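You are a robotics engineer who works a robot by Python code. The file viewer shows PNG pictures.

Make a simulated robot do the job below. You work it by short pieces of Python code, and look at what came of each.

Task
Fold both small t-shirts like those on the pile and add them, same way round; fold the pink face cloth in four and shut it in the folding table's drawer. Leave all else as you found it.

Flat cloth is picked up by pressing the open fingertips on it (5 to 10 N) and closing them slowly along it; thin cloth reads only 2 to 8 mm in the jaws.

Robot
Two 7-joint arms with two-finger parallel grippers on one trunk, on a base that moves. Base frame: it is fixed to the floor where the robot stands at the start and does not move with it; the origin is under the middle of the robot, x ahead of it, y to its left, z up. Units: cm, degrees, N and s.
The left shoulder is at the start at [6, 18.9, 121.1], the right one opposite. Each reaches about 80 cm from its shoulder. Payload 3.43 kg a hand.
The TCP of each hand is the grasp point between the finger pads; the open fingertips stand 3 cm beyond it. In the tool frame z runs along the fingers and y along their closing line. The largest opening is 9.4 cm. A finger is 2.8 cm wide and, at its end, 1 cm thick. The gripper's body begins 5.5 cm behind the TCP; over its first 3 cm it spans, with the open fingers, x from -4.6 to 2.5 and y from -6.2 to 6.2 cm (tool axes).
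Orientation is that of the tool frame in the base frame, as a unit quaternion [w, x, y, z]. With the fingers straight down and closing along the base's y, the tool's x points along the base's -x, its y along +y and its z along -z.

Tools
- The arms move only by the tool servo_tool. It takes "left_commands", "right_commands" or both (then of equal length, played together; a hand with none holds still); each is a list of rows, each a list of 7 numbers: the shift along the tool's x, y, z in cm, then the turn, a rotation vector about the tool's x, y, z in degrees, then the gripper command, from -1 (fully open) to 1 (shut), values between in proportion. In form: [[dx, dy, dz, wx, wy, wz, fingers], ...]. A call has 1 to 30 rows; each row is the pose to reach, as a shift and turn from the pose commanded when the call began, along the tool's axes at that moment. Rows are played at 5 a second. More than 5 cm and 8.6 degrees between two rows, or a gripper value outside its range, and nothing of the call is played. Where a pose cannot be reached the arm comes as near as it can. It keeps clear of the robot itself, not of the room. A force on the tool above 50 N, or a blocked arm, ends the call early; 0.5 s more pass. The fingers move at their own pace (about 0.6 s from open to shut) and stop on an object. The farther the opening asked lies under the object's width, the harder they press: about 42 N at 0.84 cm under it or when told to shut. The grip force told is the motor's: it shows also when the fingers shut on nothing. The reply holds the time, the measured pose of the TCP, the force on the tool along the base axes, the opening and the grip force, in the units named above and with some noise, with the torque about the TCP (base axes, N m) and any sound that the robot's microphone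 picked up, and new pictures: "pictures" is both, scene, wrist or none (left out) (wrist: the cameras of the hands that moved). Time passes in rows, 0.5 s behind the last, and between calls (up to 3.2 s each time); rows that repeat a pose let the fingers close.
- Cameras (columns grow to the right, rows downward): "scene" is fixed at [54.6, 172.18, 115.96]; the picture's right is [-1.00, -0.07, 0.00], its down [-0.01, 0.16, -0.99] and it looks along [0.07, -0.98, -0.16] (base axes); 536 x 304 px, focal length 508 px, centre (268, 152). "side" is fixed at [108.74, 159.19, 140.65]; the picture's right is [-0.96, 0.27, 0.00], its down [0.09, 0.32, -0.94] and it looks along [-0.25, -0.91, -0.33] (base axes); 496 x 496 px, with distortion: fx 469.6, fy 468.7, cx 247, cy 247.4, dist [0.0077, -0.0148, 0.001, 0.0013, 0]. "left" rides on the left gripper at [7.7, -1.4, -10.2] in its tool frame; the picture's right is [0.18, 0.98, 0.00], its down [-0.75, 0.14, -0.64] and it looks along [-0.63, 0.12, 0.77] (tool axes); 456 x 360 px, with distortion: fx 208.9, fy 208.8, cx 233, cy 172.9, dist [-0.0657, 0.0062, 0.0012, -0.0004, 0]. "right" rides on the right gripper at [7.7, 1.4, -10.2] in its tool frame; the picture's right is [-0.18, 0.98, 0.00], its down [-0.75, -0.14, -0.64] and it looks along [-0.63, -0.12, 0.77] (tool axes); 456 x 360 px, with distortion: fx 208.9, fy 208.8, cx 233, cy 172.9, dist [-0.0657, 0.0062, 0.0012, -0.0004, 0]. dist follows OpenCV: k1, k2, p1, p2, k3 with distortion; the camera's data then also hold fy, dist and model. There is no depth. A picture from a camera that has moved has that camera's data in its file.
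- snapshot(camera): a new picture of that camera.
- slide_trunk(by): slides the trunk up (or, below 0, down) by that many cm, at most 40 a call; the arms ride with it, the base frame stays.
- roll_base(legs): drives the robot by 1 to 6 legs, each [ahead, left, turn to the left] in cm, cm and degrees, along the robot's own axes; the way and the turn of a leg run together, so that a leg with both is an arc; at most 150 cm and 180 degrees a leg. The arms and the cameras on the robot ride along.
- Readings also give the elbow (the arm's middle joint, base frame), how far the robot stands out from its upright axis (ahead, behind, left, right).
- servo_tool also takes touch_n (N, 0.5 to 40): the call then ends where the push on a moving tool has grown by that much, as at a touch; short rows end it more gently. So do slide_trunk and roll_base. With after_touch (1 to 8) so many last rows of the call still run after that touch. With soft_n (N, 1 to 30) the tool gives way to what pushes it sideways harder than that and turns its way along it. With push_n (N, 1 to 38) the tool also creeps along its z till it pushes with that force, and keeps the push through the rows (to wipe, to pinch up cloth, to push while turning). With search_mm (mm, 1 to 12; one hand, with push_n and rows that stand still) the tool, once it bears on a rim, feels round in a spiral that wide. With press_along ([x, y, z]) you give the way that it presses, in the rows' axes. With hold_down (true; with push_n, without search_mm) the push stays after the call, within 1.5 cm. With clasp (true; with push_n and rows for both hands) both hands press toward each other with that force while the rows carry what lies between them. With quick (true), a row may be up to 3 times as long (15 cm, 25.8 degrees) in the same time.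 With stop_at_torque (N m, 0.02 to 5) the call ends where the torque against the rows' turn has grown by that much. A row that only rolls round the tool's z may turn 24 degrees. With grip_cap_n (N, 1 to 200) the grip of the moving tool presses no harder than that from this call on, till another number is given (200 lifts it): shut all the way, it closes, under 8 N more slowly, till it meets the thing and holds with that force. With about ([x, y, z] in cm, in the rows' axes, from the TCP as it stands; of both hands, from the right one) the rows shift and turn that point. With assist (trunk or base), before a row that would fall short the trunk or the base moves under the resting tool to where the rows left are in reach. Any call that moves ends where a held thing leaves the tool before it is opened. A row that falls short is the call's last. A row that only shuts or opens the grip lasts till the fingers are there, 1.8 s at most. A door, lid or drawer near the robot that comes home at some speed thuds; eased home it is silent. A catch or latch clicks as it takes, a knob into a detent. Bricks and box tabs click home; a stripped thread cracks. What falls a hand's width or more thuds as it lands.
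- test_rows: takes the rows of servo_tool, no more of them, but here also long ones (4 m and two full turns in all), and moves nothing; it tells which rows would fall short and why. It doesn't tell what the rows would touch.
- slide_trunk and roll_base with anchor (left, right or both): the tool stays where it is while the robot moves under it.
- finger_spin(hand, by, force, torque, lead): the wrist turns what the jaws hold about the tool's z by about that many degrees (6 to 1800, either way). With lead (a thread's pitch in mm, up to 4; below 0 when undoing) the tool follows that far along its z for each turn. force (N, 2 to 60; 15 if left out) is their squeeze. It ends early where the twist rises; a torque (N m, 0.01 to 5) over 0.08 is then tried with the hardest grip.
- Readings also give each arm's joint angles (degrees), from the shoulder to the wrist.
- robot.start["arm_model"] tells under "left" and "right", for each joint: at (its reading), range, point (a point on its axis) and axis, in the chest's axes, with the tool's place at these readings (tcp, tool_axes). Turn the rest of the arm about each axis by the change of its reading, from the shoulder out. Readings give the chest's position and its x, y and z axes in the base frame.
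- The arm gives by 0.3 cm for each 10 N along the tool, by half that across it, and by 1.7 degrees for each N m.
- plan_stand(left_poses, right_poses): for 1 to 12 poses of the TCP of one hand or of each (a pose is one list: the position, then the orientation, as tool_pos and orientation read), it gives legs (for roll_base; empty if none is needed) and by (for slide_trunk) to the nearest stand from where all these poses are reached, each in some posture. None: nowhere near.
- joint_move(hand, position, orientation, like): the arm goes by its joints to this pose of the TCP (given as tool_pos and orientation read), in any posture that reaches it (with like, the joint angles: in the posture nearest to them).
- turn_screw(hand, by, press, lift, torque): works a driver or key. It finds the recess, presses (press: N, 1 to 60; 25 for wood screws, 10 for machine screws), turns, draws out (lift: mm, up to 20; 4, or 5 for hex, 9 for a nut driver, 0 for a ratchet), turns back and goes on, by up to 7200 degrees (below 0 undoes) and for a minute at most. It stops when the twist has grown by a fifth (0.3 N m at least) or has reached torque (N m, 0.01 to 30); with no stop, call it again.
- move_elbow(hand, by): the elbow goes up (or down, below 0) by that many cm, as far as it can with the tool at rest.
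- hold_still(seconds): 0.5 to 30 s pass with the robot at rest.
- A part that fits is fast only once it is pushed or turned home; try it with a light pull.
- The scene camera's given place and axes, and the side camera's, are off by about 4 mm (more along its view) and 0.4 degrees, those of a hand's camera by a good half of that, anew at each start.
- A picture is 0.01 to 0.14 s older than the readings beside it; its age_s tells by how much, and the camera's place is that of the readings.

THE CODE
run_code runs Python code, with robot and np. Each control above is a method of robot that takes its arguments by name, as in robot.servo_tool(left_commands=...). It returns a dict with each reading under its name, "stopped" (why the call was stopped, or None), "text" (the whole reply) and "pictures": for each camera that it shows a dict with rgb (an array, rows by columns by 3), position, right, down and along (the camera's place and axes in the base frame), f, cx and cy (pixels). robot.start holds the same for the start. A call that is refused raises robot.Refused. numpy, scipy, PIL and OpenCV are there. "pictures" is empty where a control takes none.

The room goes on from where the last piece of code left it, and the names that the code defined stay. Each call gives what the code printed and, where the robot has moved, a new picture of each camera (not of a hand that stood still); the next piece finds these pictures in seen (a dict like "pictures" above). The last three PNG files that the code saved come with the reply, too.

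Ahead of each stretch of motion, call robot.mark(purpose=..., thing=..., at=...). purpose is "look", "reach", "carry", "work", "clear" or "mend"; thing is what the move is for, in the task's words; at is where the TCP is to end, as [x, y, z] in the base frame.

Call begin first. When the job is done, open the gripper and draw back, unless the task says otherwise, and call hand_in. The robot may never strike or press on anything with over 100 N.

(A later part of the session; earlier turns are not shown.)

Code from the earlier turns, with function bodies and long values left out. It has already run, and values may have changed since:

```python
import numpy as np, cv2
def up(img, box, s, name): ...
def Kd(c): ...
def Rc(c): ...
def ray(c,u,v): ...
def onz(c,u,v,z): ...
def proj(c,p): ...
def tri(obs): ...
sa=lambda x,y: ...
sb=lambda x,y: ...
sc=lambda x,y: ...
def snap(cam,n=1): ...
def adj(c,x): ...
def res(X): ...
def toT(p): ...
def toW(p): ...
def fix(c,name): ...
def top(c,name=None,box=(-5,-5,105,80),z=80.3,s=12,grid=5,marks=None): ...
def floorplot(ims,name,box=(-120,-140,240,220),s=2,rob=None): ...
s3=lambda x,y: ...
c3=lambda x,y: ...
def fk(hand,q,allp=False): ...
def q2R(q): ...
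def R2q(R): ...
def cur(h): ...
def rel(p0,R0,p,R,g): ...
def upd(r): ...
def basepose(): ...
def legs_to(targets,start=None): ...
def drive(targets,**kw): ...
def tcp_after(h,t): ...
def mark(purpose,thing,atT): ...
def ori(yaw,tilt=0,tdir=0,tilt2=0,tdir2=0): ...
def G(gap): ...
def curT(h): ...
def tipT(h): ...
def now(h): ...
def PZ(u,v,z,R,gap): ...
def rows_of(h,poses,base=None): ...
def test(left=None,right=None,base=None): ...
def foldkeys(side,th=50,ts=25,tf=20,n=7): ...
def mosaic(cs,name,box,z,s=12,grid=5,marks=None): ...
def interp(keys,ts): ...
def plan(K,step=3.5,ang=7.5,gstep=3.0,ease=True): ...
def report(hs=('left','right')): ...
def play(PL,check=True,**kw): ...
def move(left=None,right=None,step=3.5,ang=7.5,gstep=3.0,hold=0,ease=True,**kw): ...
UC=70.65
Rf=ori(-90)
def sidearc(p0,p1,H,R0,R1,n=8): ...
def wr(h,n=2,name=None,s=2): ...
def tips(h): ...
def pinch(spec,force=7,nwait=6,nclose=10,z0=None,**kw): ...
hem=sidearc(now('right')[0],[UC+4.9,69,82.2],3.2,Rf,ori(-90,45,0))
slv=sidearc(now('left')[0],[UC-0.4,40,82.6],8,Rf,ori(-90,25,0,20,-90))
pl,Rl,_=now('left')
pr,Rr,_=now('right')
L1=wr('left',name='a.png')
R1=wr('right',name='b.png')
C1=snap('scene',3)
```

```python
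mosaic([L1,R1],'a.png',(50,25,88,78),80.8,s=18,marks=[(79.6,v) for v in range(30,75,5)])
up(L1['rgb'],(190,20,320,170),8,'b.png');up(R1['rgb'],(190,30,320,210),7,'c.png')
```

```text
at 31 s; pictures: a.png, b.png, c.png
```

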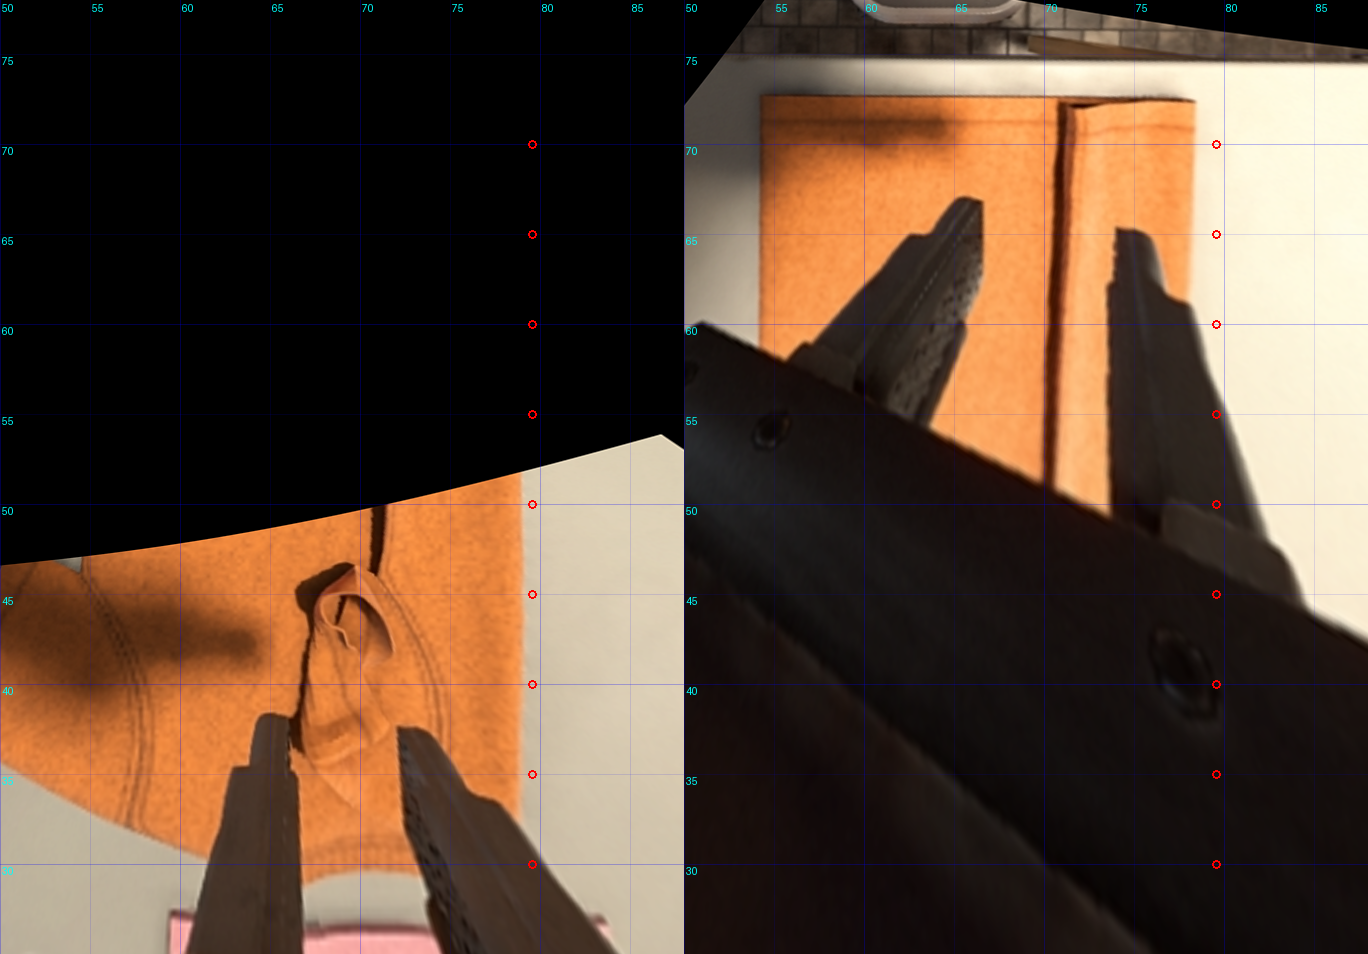

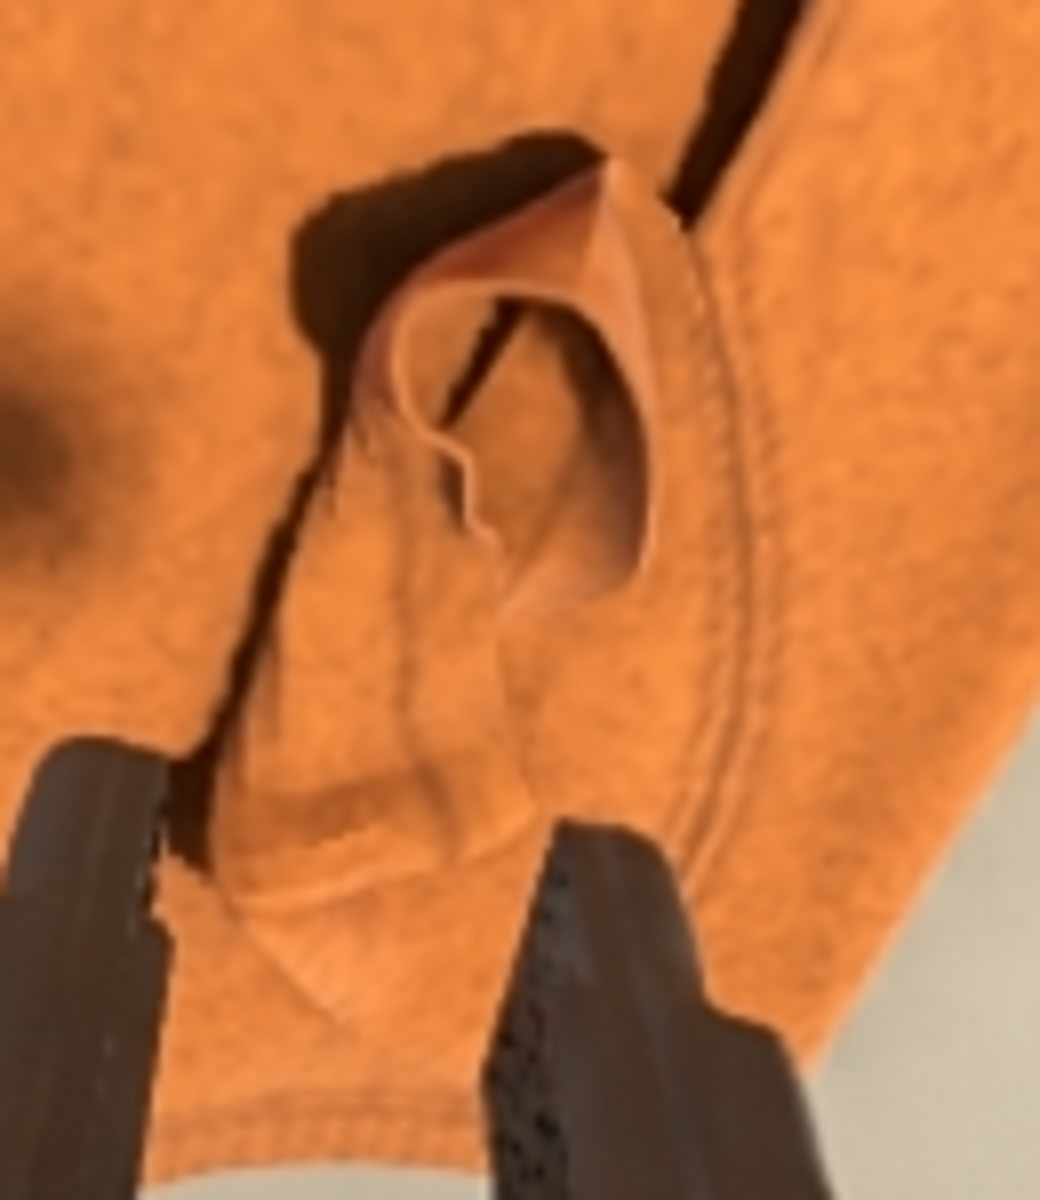

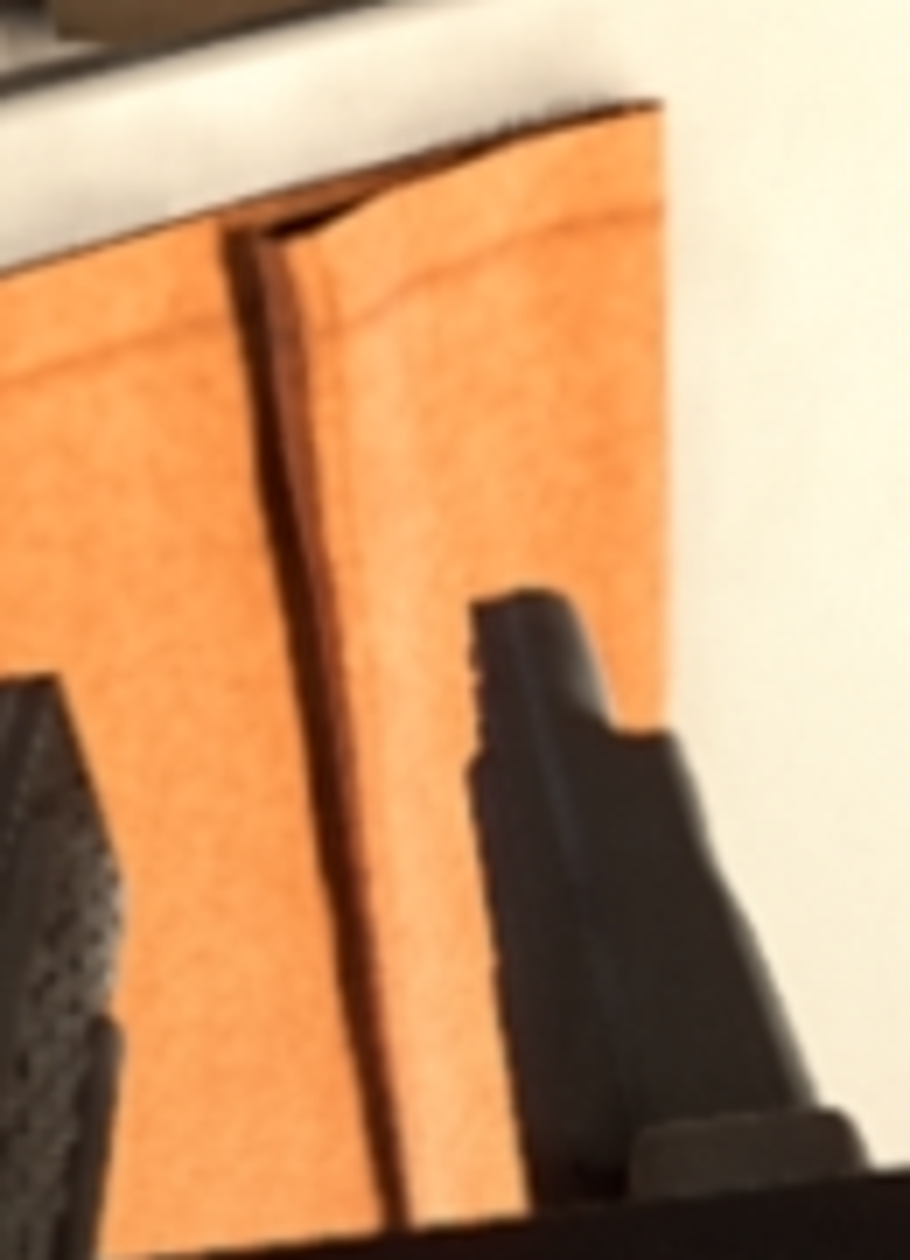

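```python
mark('work','orange t-shirt',[62.5,41.5,84.1])
Rb=ori(-90,10,-90)
r=move(left=[PZ(73,41.5,85,Rb,0.3),PZ(74.2,40.8,81.25,Rb,0.3)],right=[PZ(57,62,92,Rf,3.2),PZ(48,56,92,ori(-105),3.2)])
r=move(left=[PZ(68,40.8,81.2,Rb,0.3),PZ(62.5,41,80.95,Rb,0.3),PZ(62,46,88,Rf,3.2)],step=1.6,gstep=1.5)
L1=wr('left',name='a.png');C1=snap('scene',3);up(C1['rgb'],(60,130,300,240),6,'c.png');R1=wr('right');mosaic([L1,R1],'b.png',(42,25,88,78),80.8,s=15)
```

```text
["left joints allow a turn about the tool's z of: [190.0, -150.0]", "right joints allow a turn about the tool's z of: [160.0, -180.0]"]
  left tip [74.22 40.85 81.26] dir [-0.   -0.17 -0.99] gap 0.26 grip 0.0 F [ 0.  -0.2  0.2] q [-16, 69, 18, 58, -6, 26, 21]
  right tip [47.99 56.06 91.95] dir [ 0.  0. -1.] gap 3.26 grip 0.1 F [ 0.2  0.3 -0.2] q [4, 50, -6, 121, 0, 15, 11]
["left joints allow a turn about the tool's z of: [200.0, -140.0]"]
  left tip [61.9  45.93 87.9 ] dir [ 0.01  0.   -1.  ] gap 3.26 grip 0.2 F [-0.2 -0.3  0. ] q [-30, 68, 11, 54, 0, 48, 30]
at 37 s; pictures: scene, right, left, side, a.png, c.png, b.png
```

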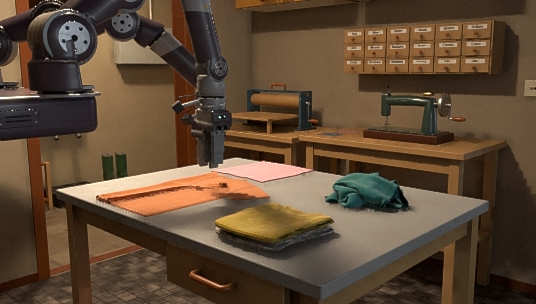

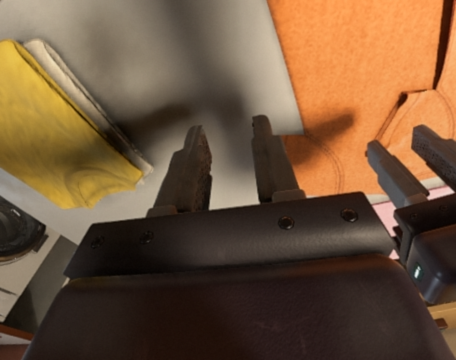

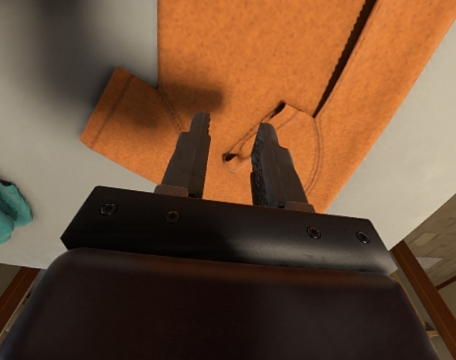

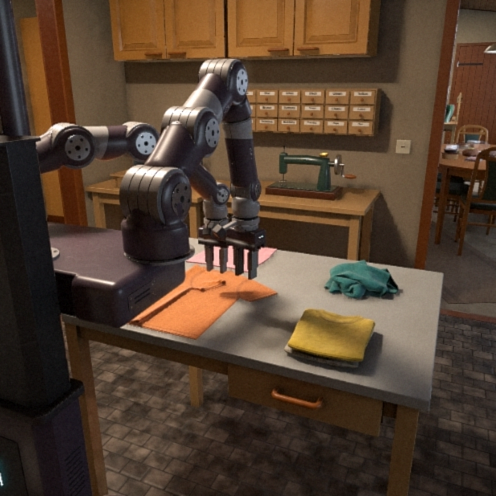

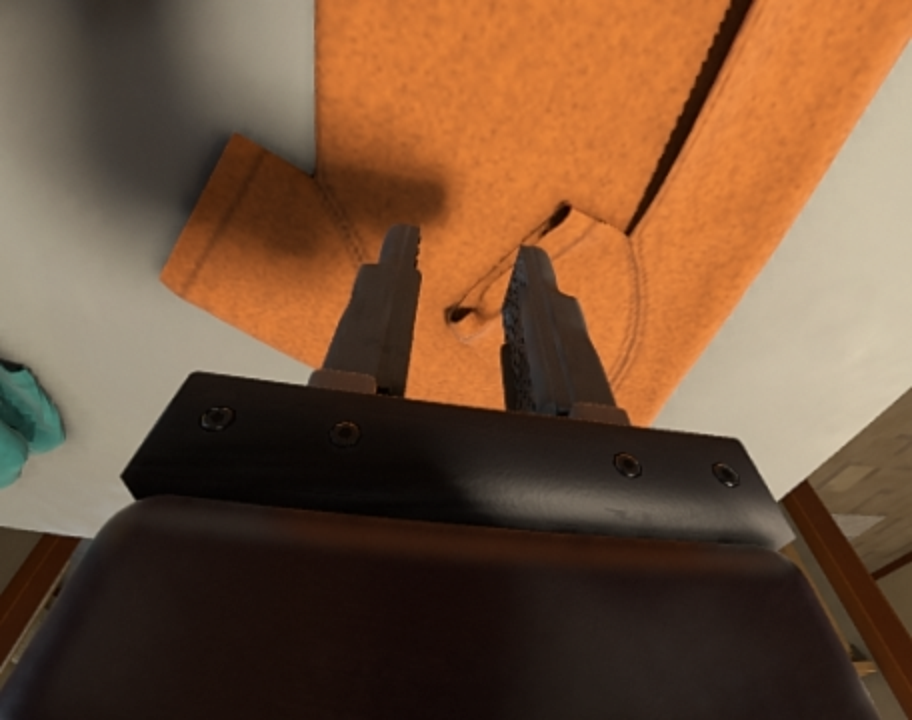

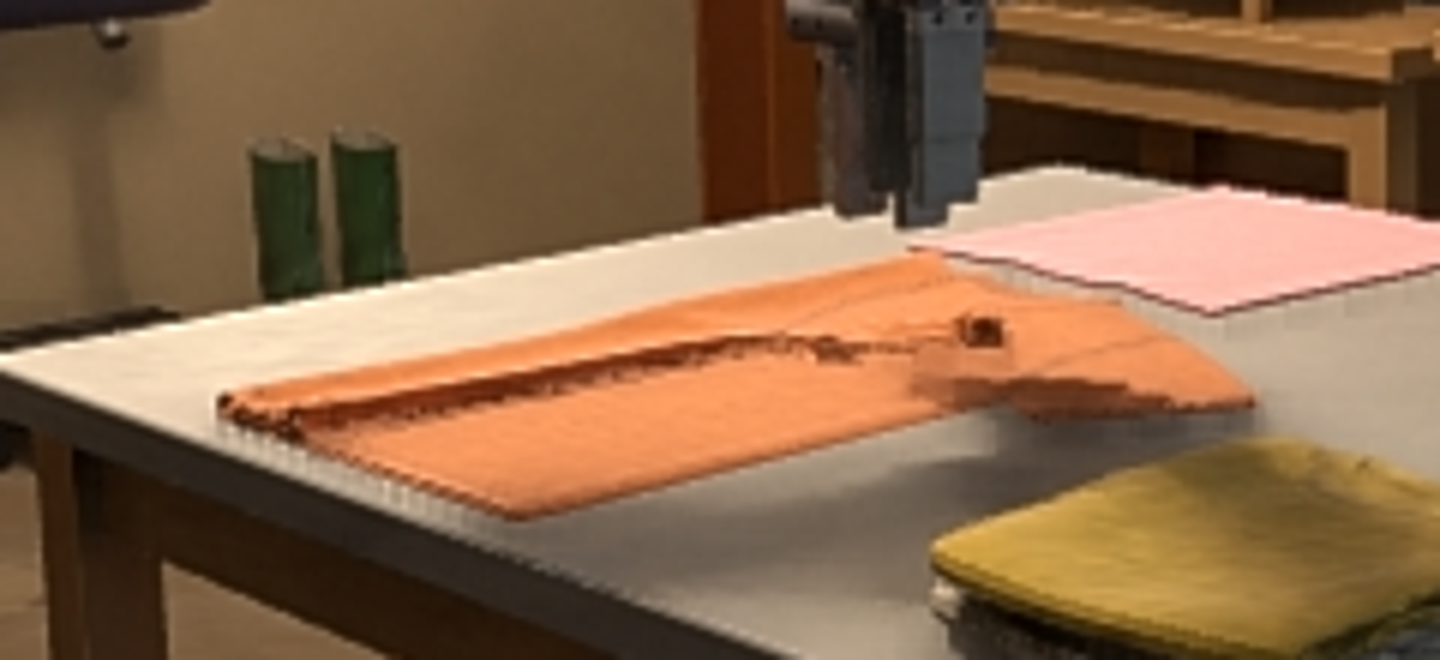

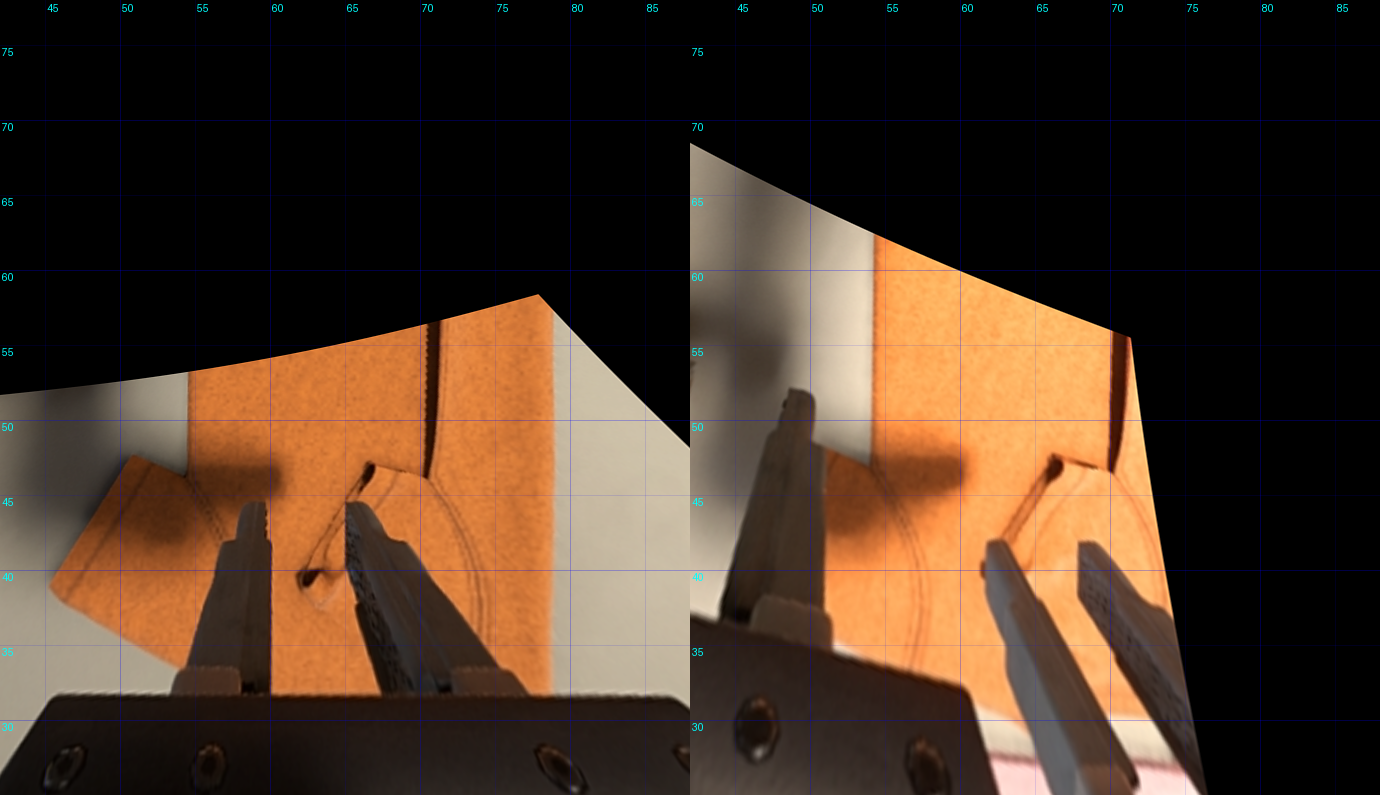

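```python
mark('reach','orange t-shirt',[56.2,69,83.4])
Rs=ori(-119)
r=move(left=[PZ(65,57,87,Rf,3.2),PZ(60,68,84.5,Rf,3.2),PZ(56.25,69,81.8,Rf,3.2)],right=[PZ(45.5,49,89,ori(-112),3.3),PZ(48,42,85,Rs,3.4),PZ(49.1,41.3,81.8,Rs,3.4)])
L1=wr('left');R1=wr('right')
top(R1,'a.png',(40,28,64,52),80.5,s=30,marks=tips('right'));_=top(L1,'b.png',(46,58,70,80),80.5,s=30,marks=tips('left'))
```

```text
["left joints allow a turn about the tool's z of: [220.0, -110.0]", "right joints allow a turn about the tool's z of: [140.0, -200.0]"]
  left tip [56.15 69.03 81.82] dir [ 0.  0. -1.] gap 3.26 grip 0.0 F [ 0.  -0.4  0.2] q [-54, 50, 31, 82, 0, 16, 54]
  right tip [49.1  41.26 81.82] dir [-0.  0. -1.] gap 3.26 grip 0.0 F [ 0.2  0.3 -0.1] q [1, 83, -12, 72, 0, 37, 28]
at 40 s; pictures: scene, right, left, side, a.png, b.png
```

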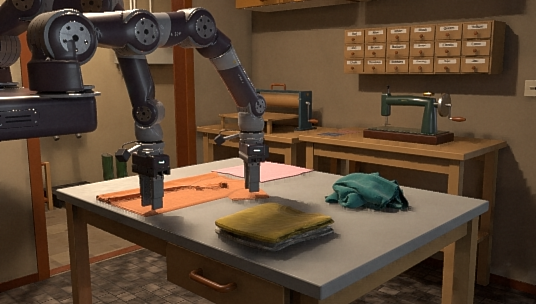

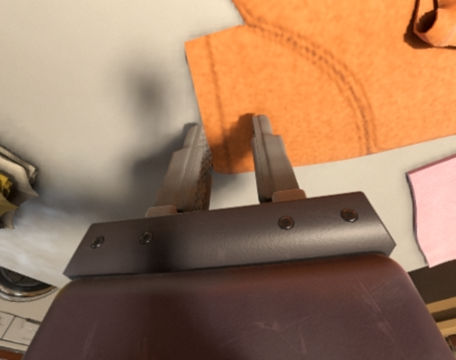

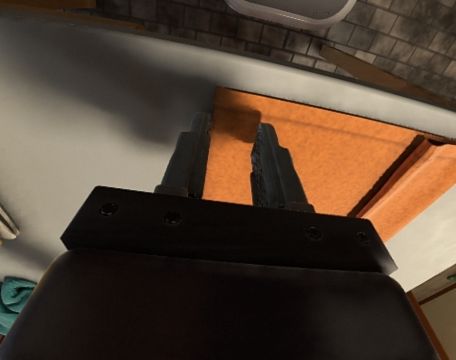

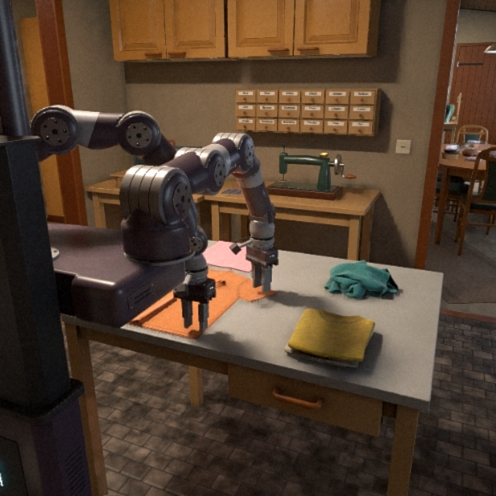

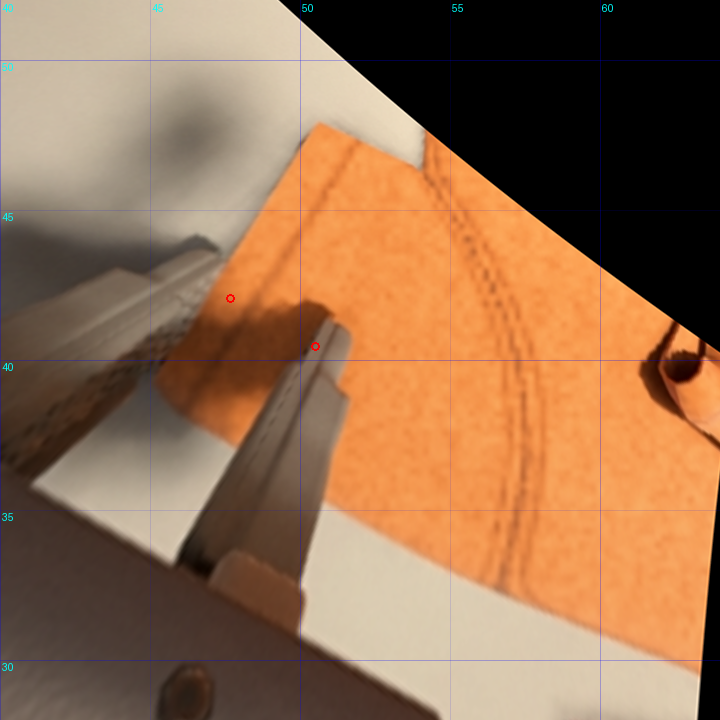

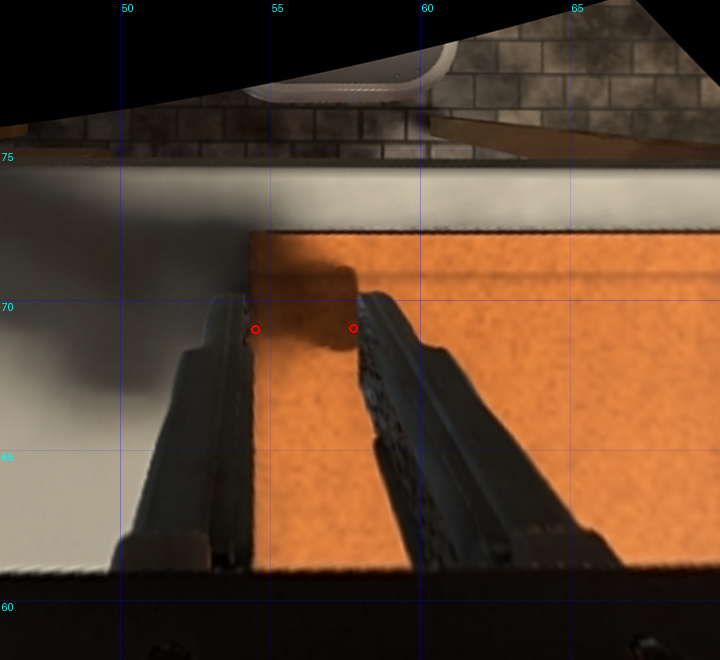

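```python
def pinch(spec,force=7,nwait=5,nclose=9,**kw):
    """spec: hand -> (tip position or None, direction of the finger that stays or None, share)"""
    PL={}
    for h,(pt,fixed,frac) in spec.items():
        p,R,g=now(h)
        if pt is not None: p=np.array(pt,float)
        d=np.zeros(3)
        if fixed is not None:
            f=np.array([np.cos(np.radians(fixed)),np.sin(np.radians(fixed)),0]);d=R[:,1]*np.sign(R[:,1]@f)
        PL[h]=[(p,R,g)]*nwait+[(p+d*(g-0.4)/2*a*frac,R,g*(1-a)) for a in np.linspace(0,1,nclose+1)[1:]]
        PL[h]+=[PL[h][-1]]*2
    return play(PL,check=False,push_n=force,**kw)
mark('work','orange t-shirt',[57.9,69,83.3])
r=pinch({'left':([56.4,69,80.8],0,1),'right':([49.1,41.4,80.7],-29,1)},nclose=7)
```

```text
["left joints allow a turn about the tool's z of: [220.0, -120.0]", "right joints allow a turn about the tool's z of: [140.0, -200.0]"]
  left tip [57.61 68.9  80.25] dir [-0.01 -0.01 -1.  ] gap 0.58 grip 7.9 F [-1.7  0.   6.7] q [-52, 52, 33, 82, 0, 12, 52]
  right tip [50.33 40.67 79.93] dir [-0.01  0.   -1.  ] gap 0.35 grip 42.2 F [-1.   1.6  6.8] q [0, 88, -12, 66, -1, 38, 30]
at 43 s; pictures: scene, right, left, side
```

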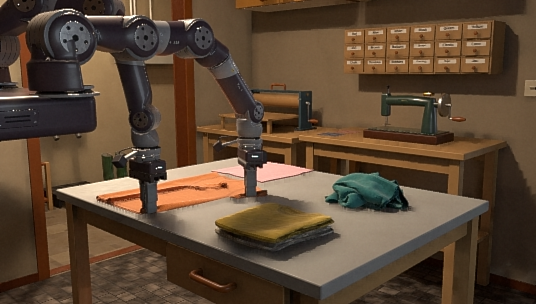

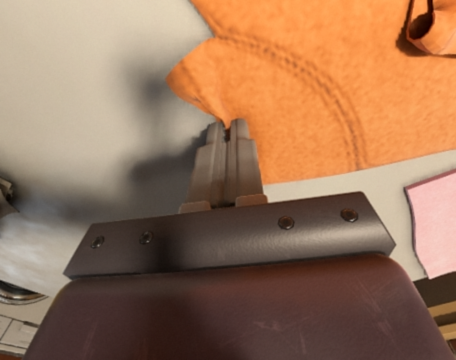

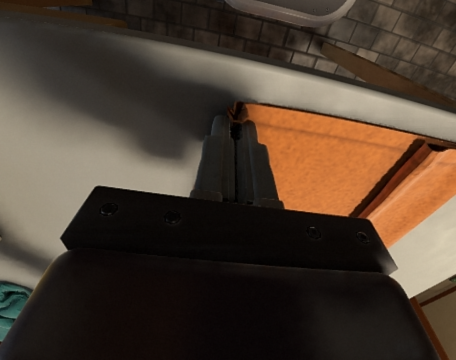

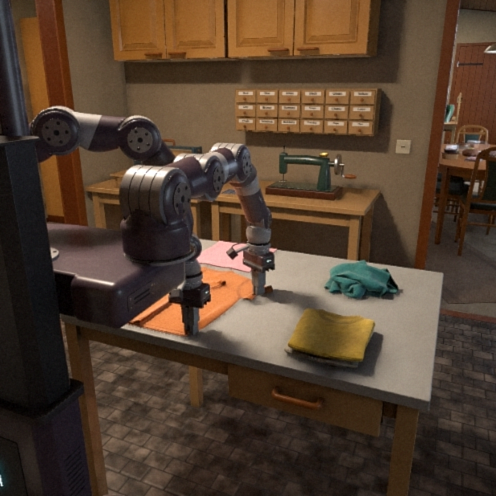

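```python
hem=sidearc(now('left')[0],[64.3,69,82.0],2.6,Rf,ori(-90,45,180))
for t,td,tf in [(40,209,0),(35,209,10),(30,209,15),(25,209,20)]:
    slv=sidearc(now('right')[0],[70.6,40.5,82.8],8,Rs,ori(-61,t,td,tf,-90))
    tt=test(left=hem,right=slv);print(t,tf,tt[:200])
    if 'every' in tt: break
if 'every' in tt:
    mark('work','orange t-shirt',[66.4,69,84.1])
    r=move(left=hem,right=slv,step=2.2,hold=1)
    L1=wr('left');R1=wr('right');C1=snap('scene',3);up(C1['rgb'],(60,130,300,240),6,'c.png')
    mosaic([L1,R1],'a.png',(50,25,88,78),80.8,s=18,marks=[(61.5,v) for v in range(30,75,5)])
```

```text
40 0 right hand would fall short: row 6, 7, 8 (row 6: joint 6 at its end (1 is at the shoulder); short by 3.8 cm and 8.0 degrees; no clear posture reaches the last pose from here; it does with the base 10.
35 10 every row is in reach
["left joints allow a turn about the tool's z of: [90.0, -120.0]", "right joints allow a turn about the tool's z of: [120.0, -220.0]"]
  left tip [64.42 69.03 81.71] dir [-0.7   0.01 -0.71] gap 0.54 grip 6.0 F [ 0.9 -0.3  0.6] q [-17, 24, 92, 60, 102, 44, -84]
  right tip [70.68 40.71 82.58] dir [-0.5  -0.42 -0.76] gap 0.35 grip 41.8 F [0.5 0.2 0.1] q [-37, 93, -10, 55, -53, 54, 48]
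at 52 s; pictures: scene, right, left, side, c.png, a.png
```

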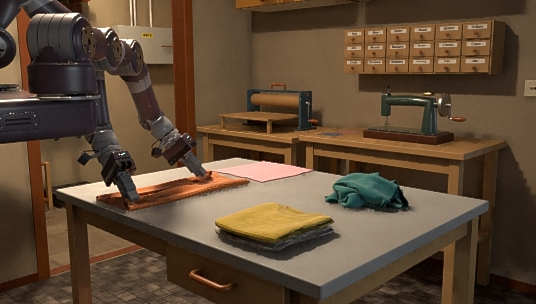

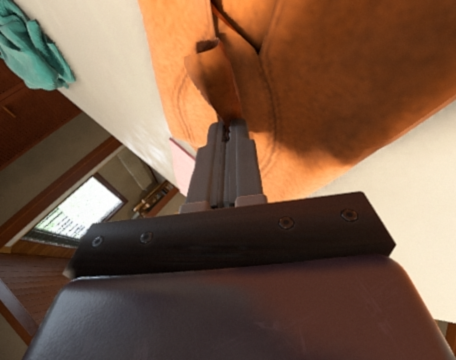

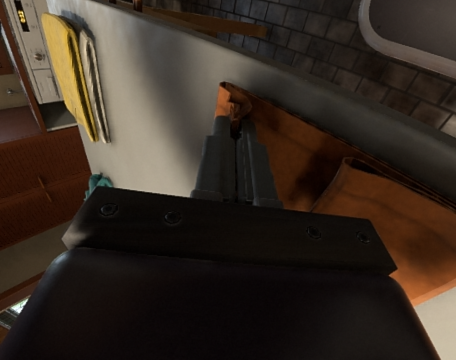

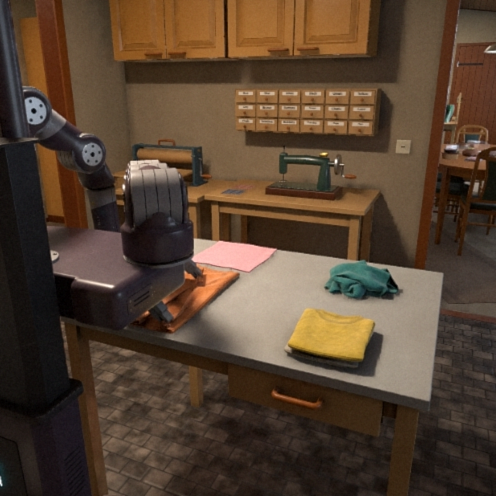

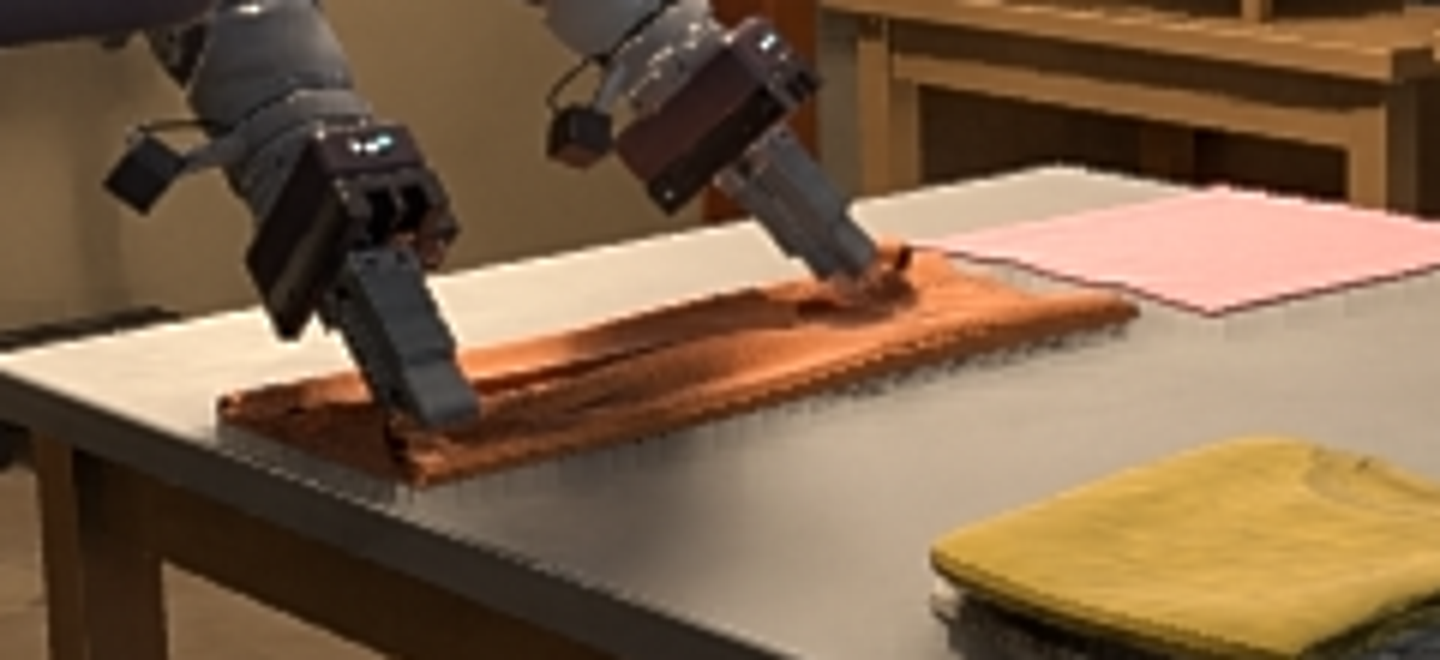

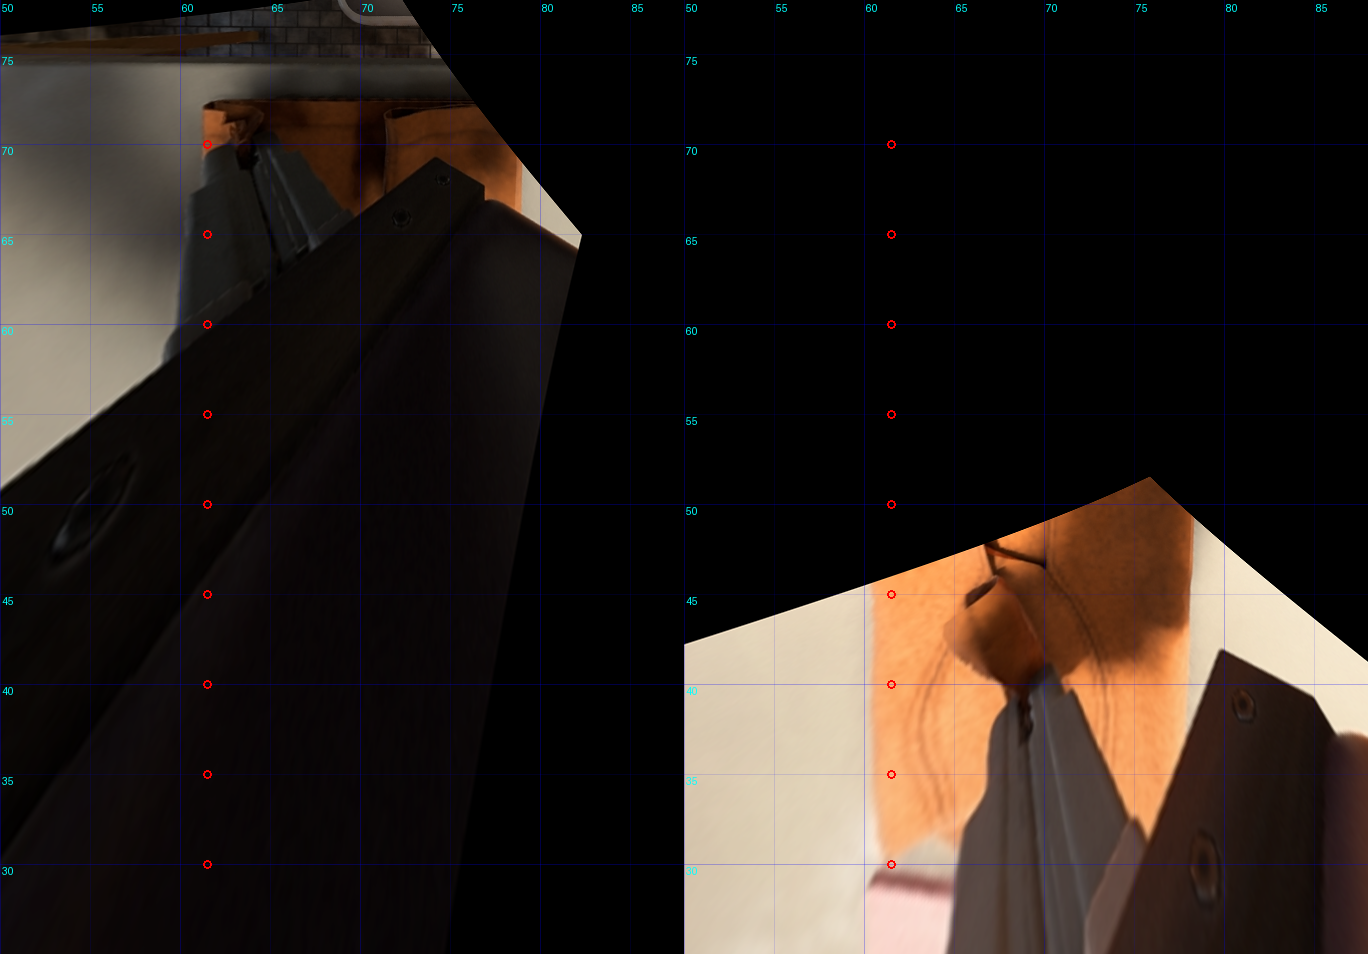

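```python
pl,Rl,_=now('left');pr,Rr,_=now('right')
mark('clear','orange t-shirt',[74,62,91])
Lk=[(pl+[0.4,0,0.1],Rl,0),(pl+[-0.2,0,0.8],Rl,2.4),(pl+[3,0,1.2],ori(-90,38,180),2.8),(pl+[6,0,3],ori(-90,30,180),3),(pl+[14,-4,9],ori(-90,10,180),4)]
Rk=[(pr+[1.0,0.2,-0.1],Rr,0),(pr+[0.8,0.2,0.3],Rr,2.4),(np.array([75,42,82.5]),ori(-61,22,209,12,-90),2.4),(np.array([78.5,43,82.3]),ori(-65,12,209,14,-90),2.4),(np.array([72,42,90]),ori(-80,0,209,15,-90),4)]
r=move(left=Lk,right=Rk,step=2.5,gstep=1.2)
L1=wr('left');R1=wr('right',name='b.png');C1=snap('scene',3);up(C1['rgb'],(60,130,300,240),6,'c.png')
mosaic([L1,R1],'a.png',(50,22,88,78),81,s=18,marks=[(61.5,v) for v in range(30,75,5)])
```

```text
["left joints allow a turn about the tool's z of: [160.0, -270.0]", "right joints allow a turn about the tool's z of: [140.0, -200.0]"]
  left tip [78.48 65.15 90.75] dir [-0.18 -0.   -0.98] gap 4.0 grip 0.1 F [ 0.2 -0.2  0. ] q [-12, 22, 39, 113, 70, 11, -58]
  right tip [71.97 42.01 90.04] dir [-0.   -0.27 -0.96] gap 4.1 grip 0.1 F [ 0.3  0.3 -0.1] q [-26, 65, -3, 82, -17, 24, 32]
at 54 s; pictures: scene, right, left, side, b.png, c.png, a.png
```

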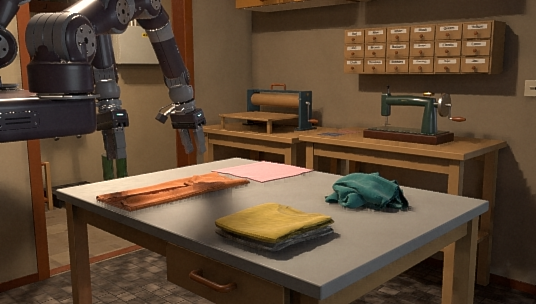

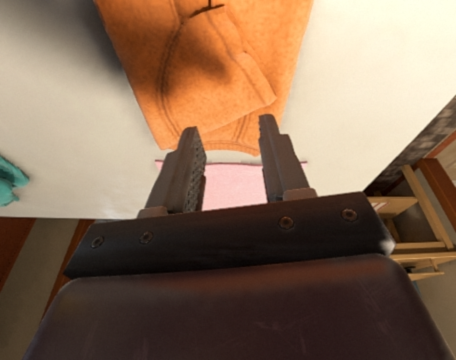

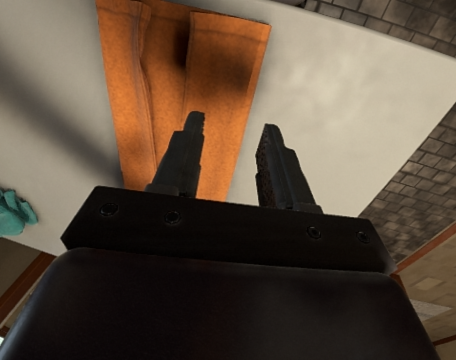

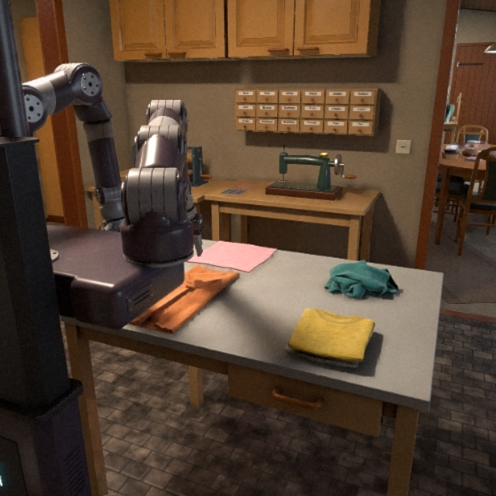

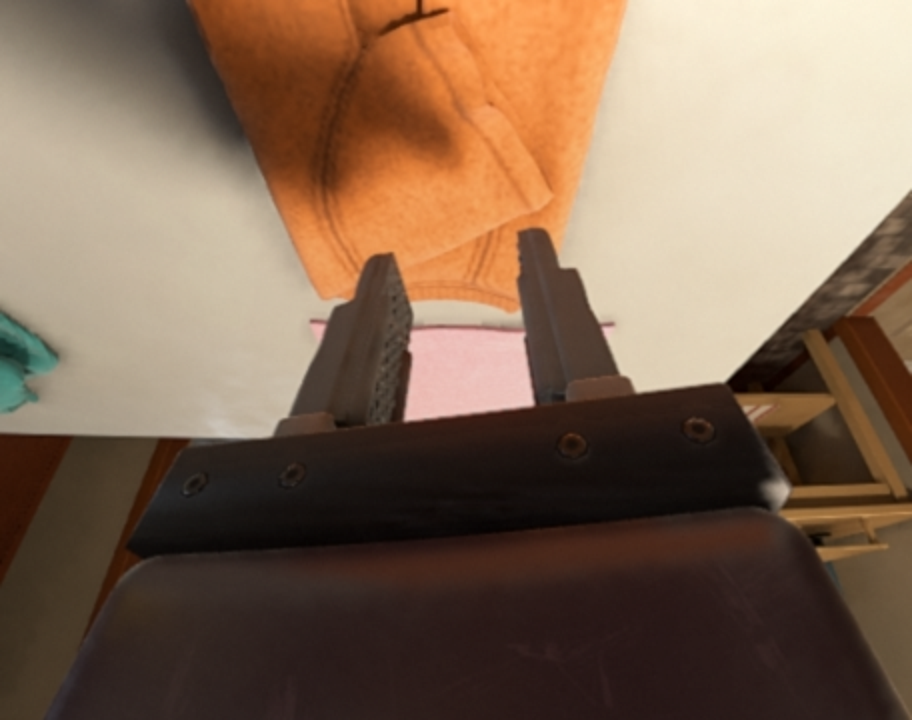

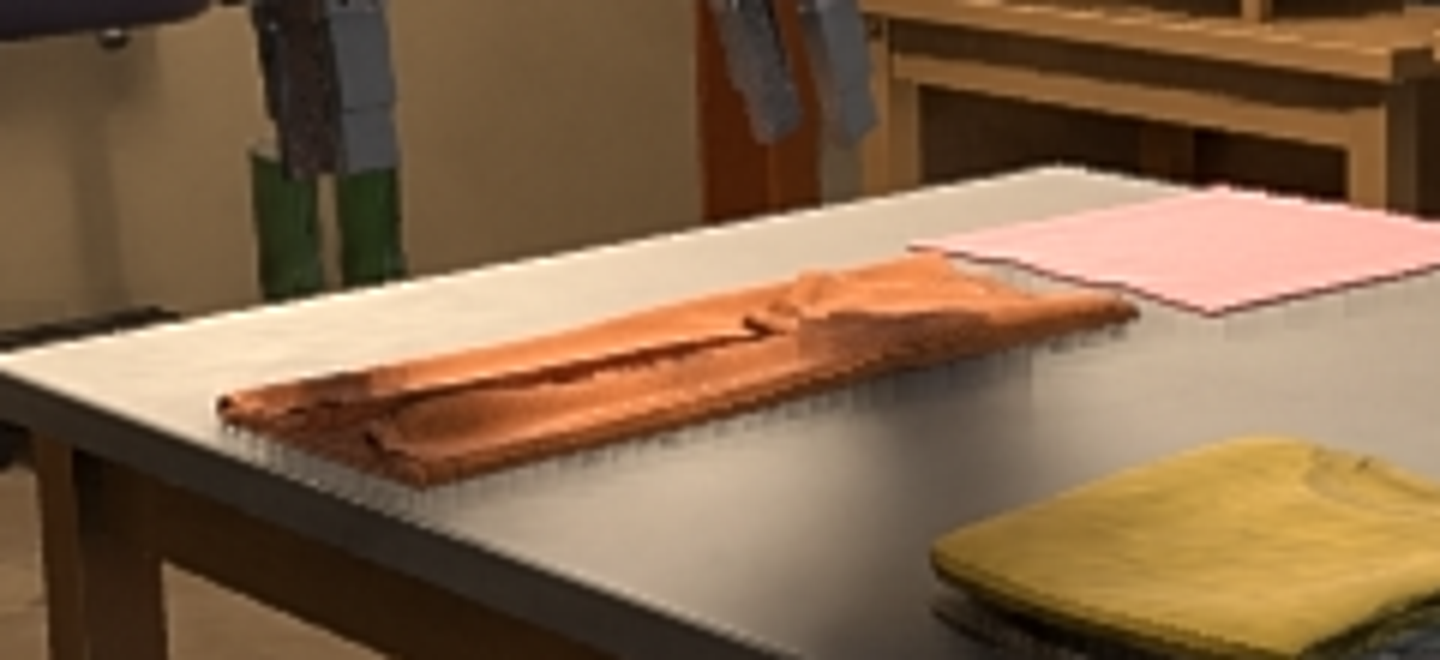

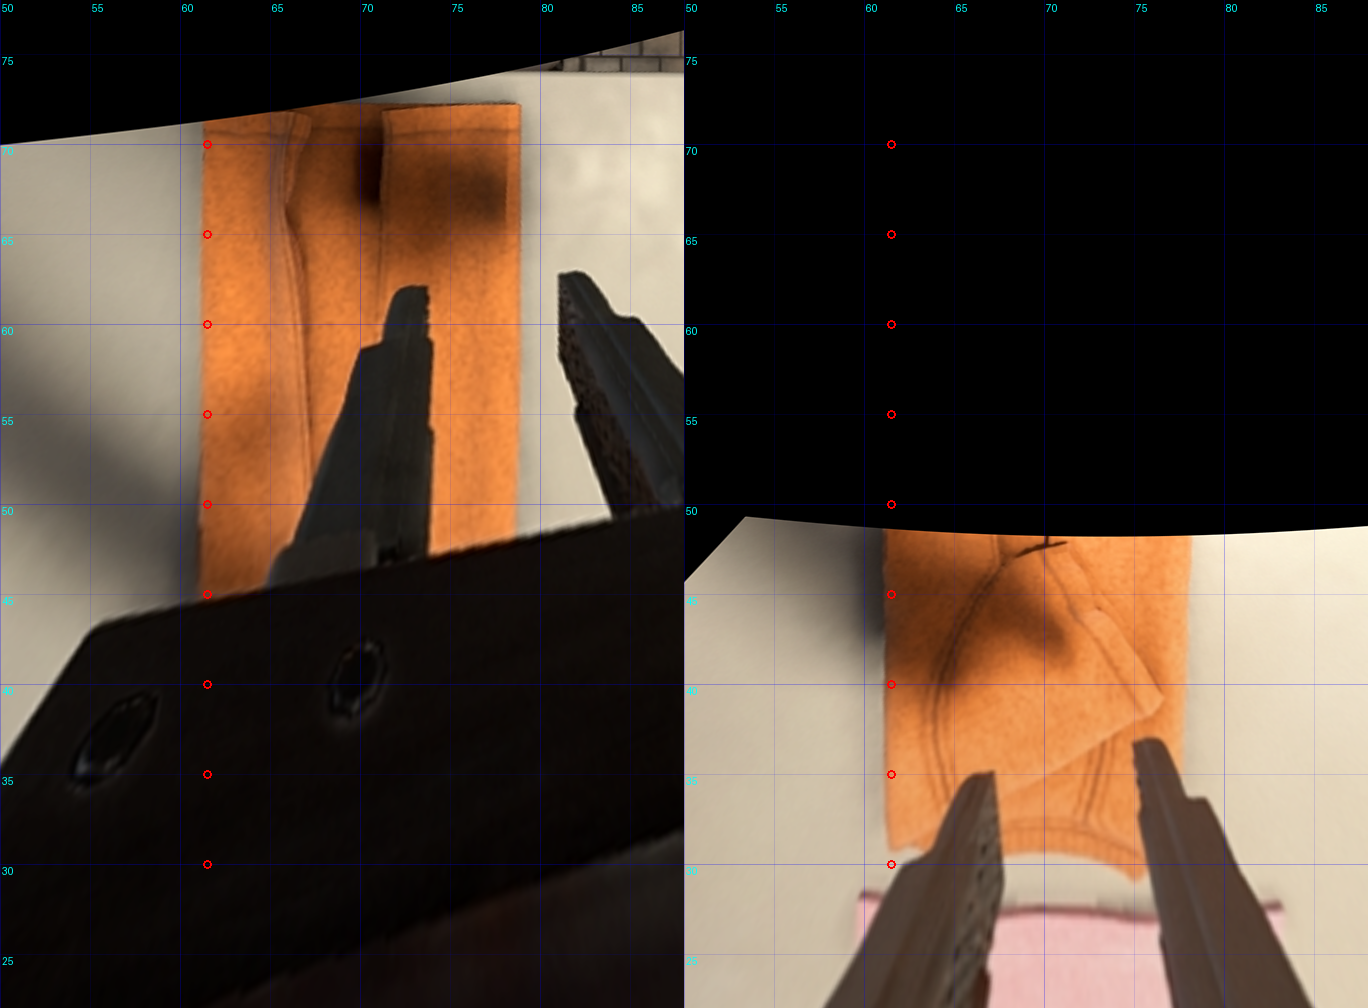

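```python
RL,RR=ori(180),ori(0)
for b in [None,(69.5,96,-90),(69.5,95,-90)]:
    print(b,test(left=[PZ(78,50,90,ori(-135),4.5),PZ(76.6,38.5,84,RL,4.5),PZ(76.6,38.5,80.4,RL,4.5),PZ(76.6,46,91.5,ori(180,15,-90),0)],right=[PZ(63.5,42,90,ori(-45),4.5),PZ(63.5,38.5,84,RR,4.5),PZ(63.5,38.5,80.4,RR,4.5),PZ(63.5,46,91.5,ori(0,15,-90),0)],base=b)[:250])
for b in [(69.5,116,-90),(69.5,122,-90),(69.5,128,-90),(69.5,134,-90)]:
  for th in (70,80):
    f=lambda u,y:[PZ(u,b[1]-45,90,ori(y,20,-90),4.5),PZ(u,b[1]-45,83,ori(y,40,-90),4.5),PZ(u,81,81,ori(y,th,-90),6),PZ(u,74.5,80,ori(y,th,-90),6),PZ(u,70,95,ori(y,50,-90),0)]
    print(b,th,test(left=f(76.6,180),right=f(63.5,0),base=b)[:250])
```

```text
None every row is in reach
(69.5, 96, -90) every row is in reach
(69.5, 95, -90) every row is in reach
(69.5, 116, -90) 70 left hand would fall short: row 3, 4 (row 3: the arm would meet the robot's body; short by 4.1 cm and 11.0 degrees; another posture of the arm reaches the last pose; with assist the robot looks for a place from which the rows are in reach)
right hand
(69.5, 116, -90) 80 left hand would fall short: row 3 (row 3: the arm would meet the robot's body; short by 4.7 cm and 18.0 degrees; another posture of the arm reaches the last pose; with assist the robot looks for a place from which the rows are in reach)
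right hand wo
(69.5, 122, -90) 70 right hand would fall short: row 3, 4, 5 (row 3: joint 3, 6 at its end (1 is at the shoulder); short by 3.0 cm and 16.0 degrees; another posture of the arm reaches the last pose; with assist the robot looks for a place from which the rows are in reac
(69.5, 122, -90) 80 left hand would fall short: row 3 (row 3: the arm would meet the robot's body; short by 0.8 cm and 5.0 degrees; another posture of the arm reaches the last pose; with assist the robot looks for a place from which the rows are in reach)
right hand wou
(69.5, 128, -90) 70 right hand would fall short: row 3, 4 (row 3: joint 3, 6 at its end (1 is at the shoulder); short by 1.3 cm and 12.0 degrees; another posture of the arm reaches the last pose; with assist the robot looks for a place from which the rows are in reach)
(69.5, 128, -90) 80 right hand would fall short: row 3, 4, 5 (row 3: joint 3, 6 at its end (1 is at the shoulder); short by 2.1 cm and 24.0 degrees; another posture of the arm reaches the last pose; with assist the robot looks for a place from which the rows are in reac
(69.5, 134, -90) 70 right hand would fall short: row 3 (row 3: joint 3, 6 at its end (1 is at the shoulder); short by 0.9 cm and 4.0 degrees; another posture of the arm reaches the last pose; with assist the robot looks for a place from which the rows are in reach)
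(69.5, 134, -90) 80 right hand would fall short: row 3, 4 (row 3: joint 3, 6 at its end (1 is at the shoulder); short by 3.4 cm and 19.0 degrees; another posture of the arm reaches the last pose; with assist the robot looks for a place from which the rows are in reach)
at 54 s; pictures: scene, side
```

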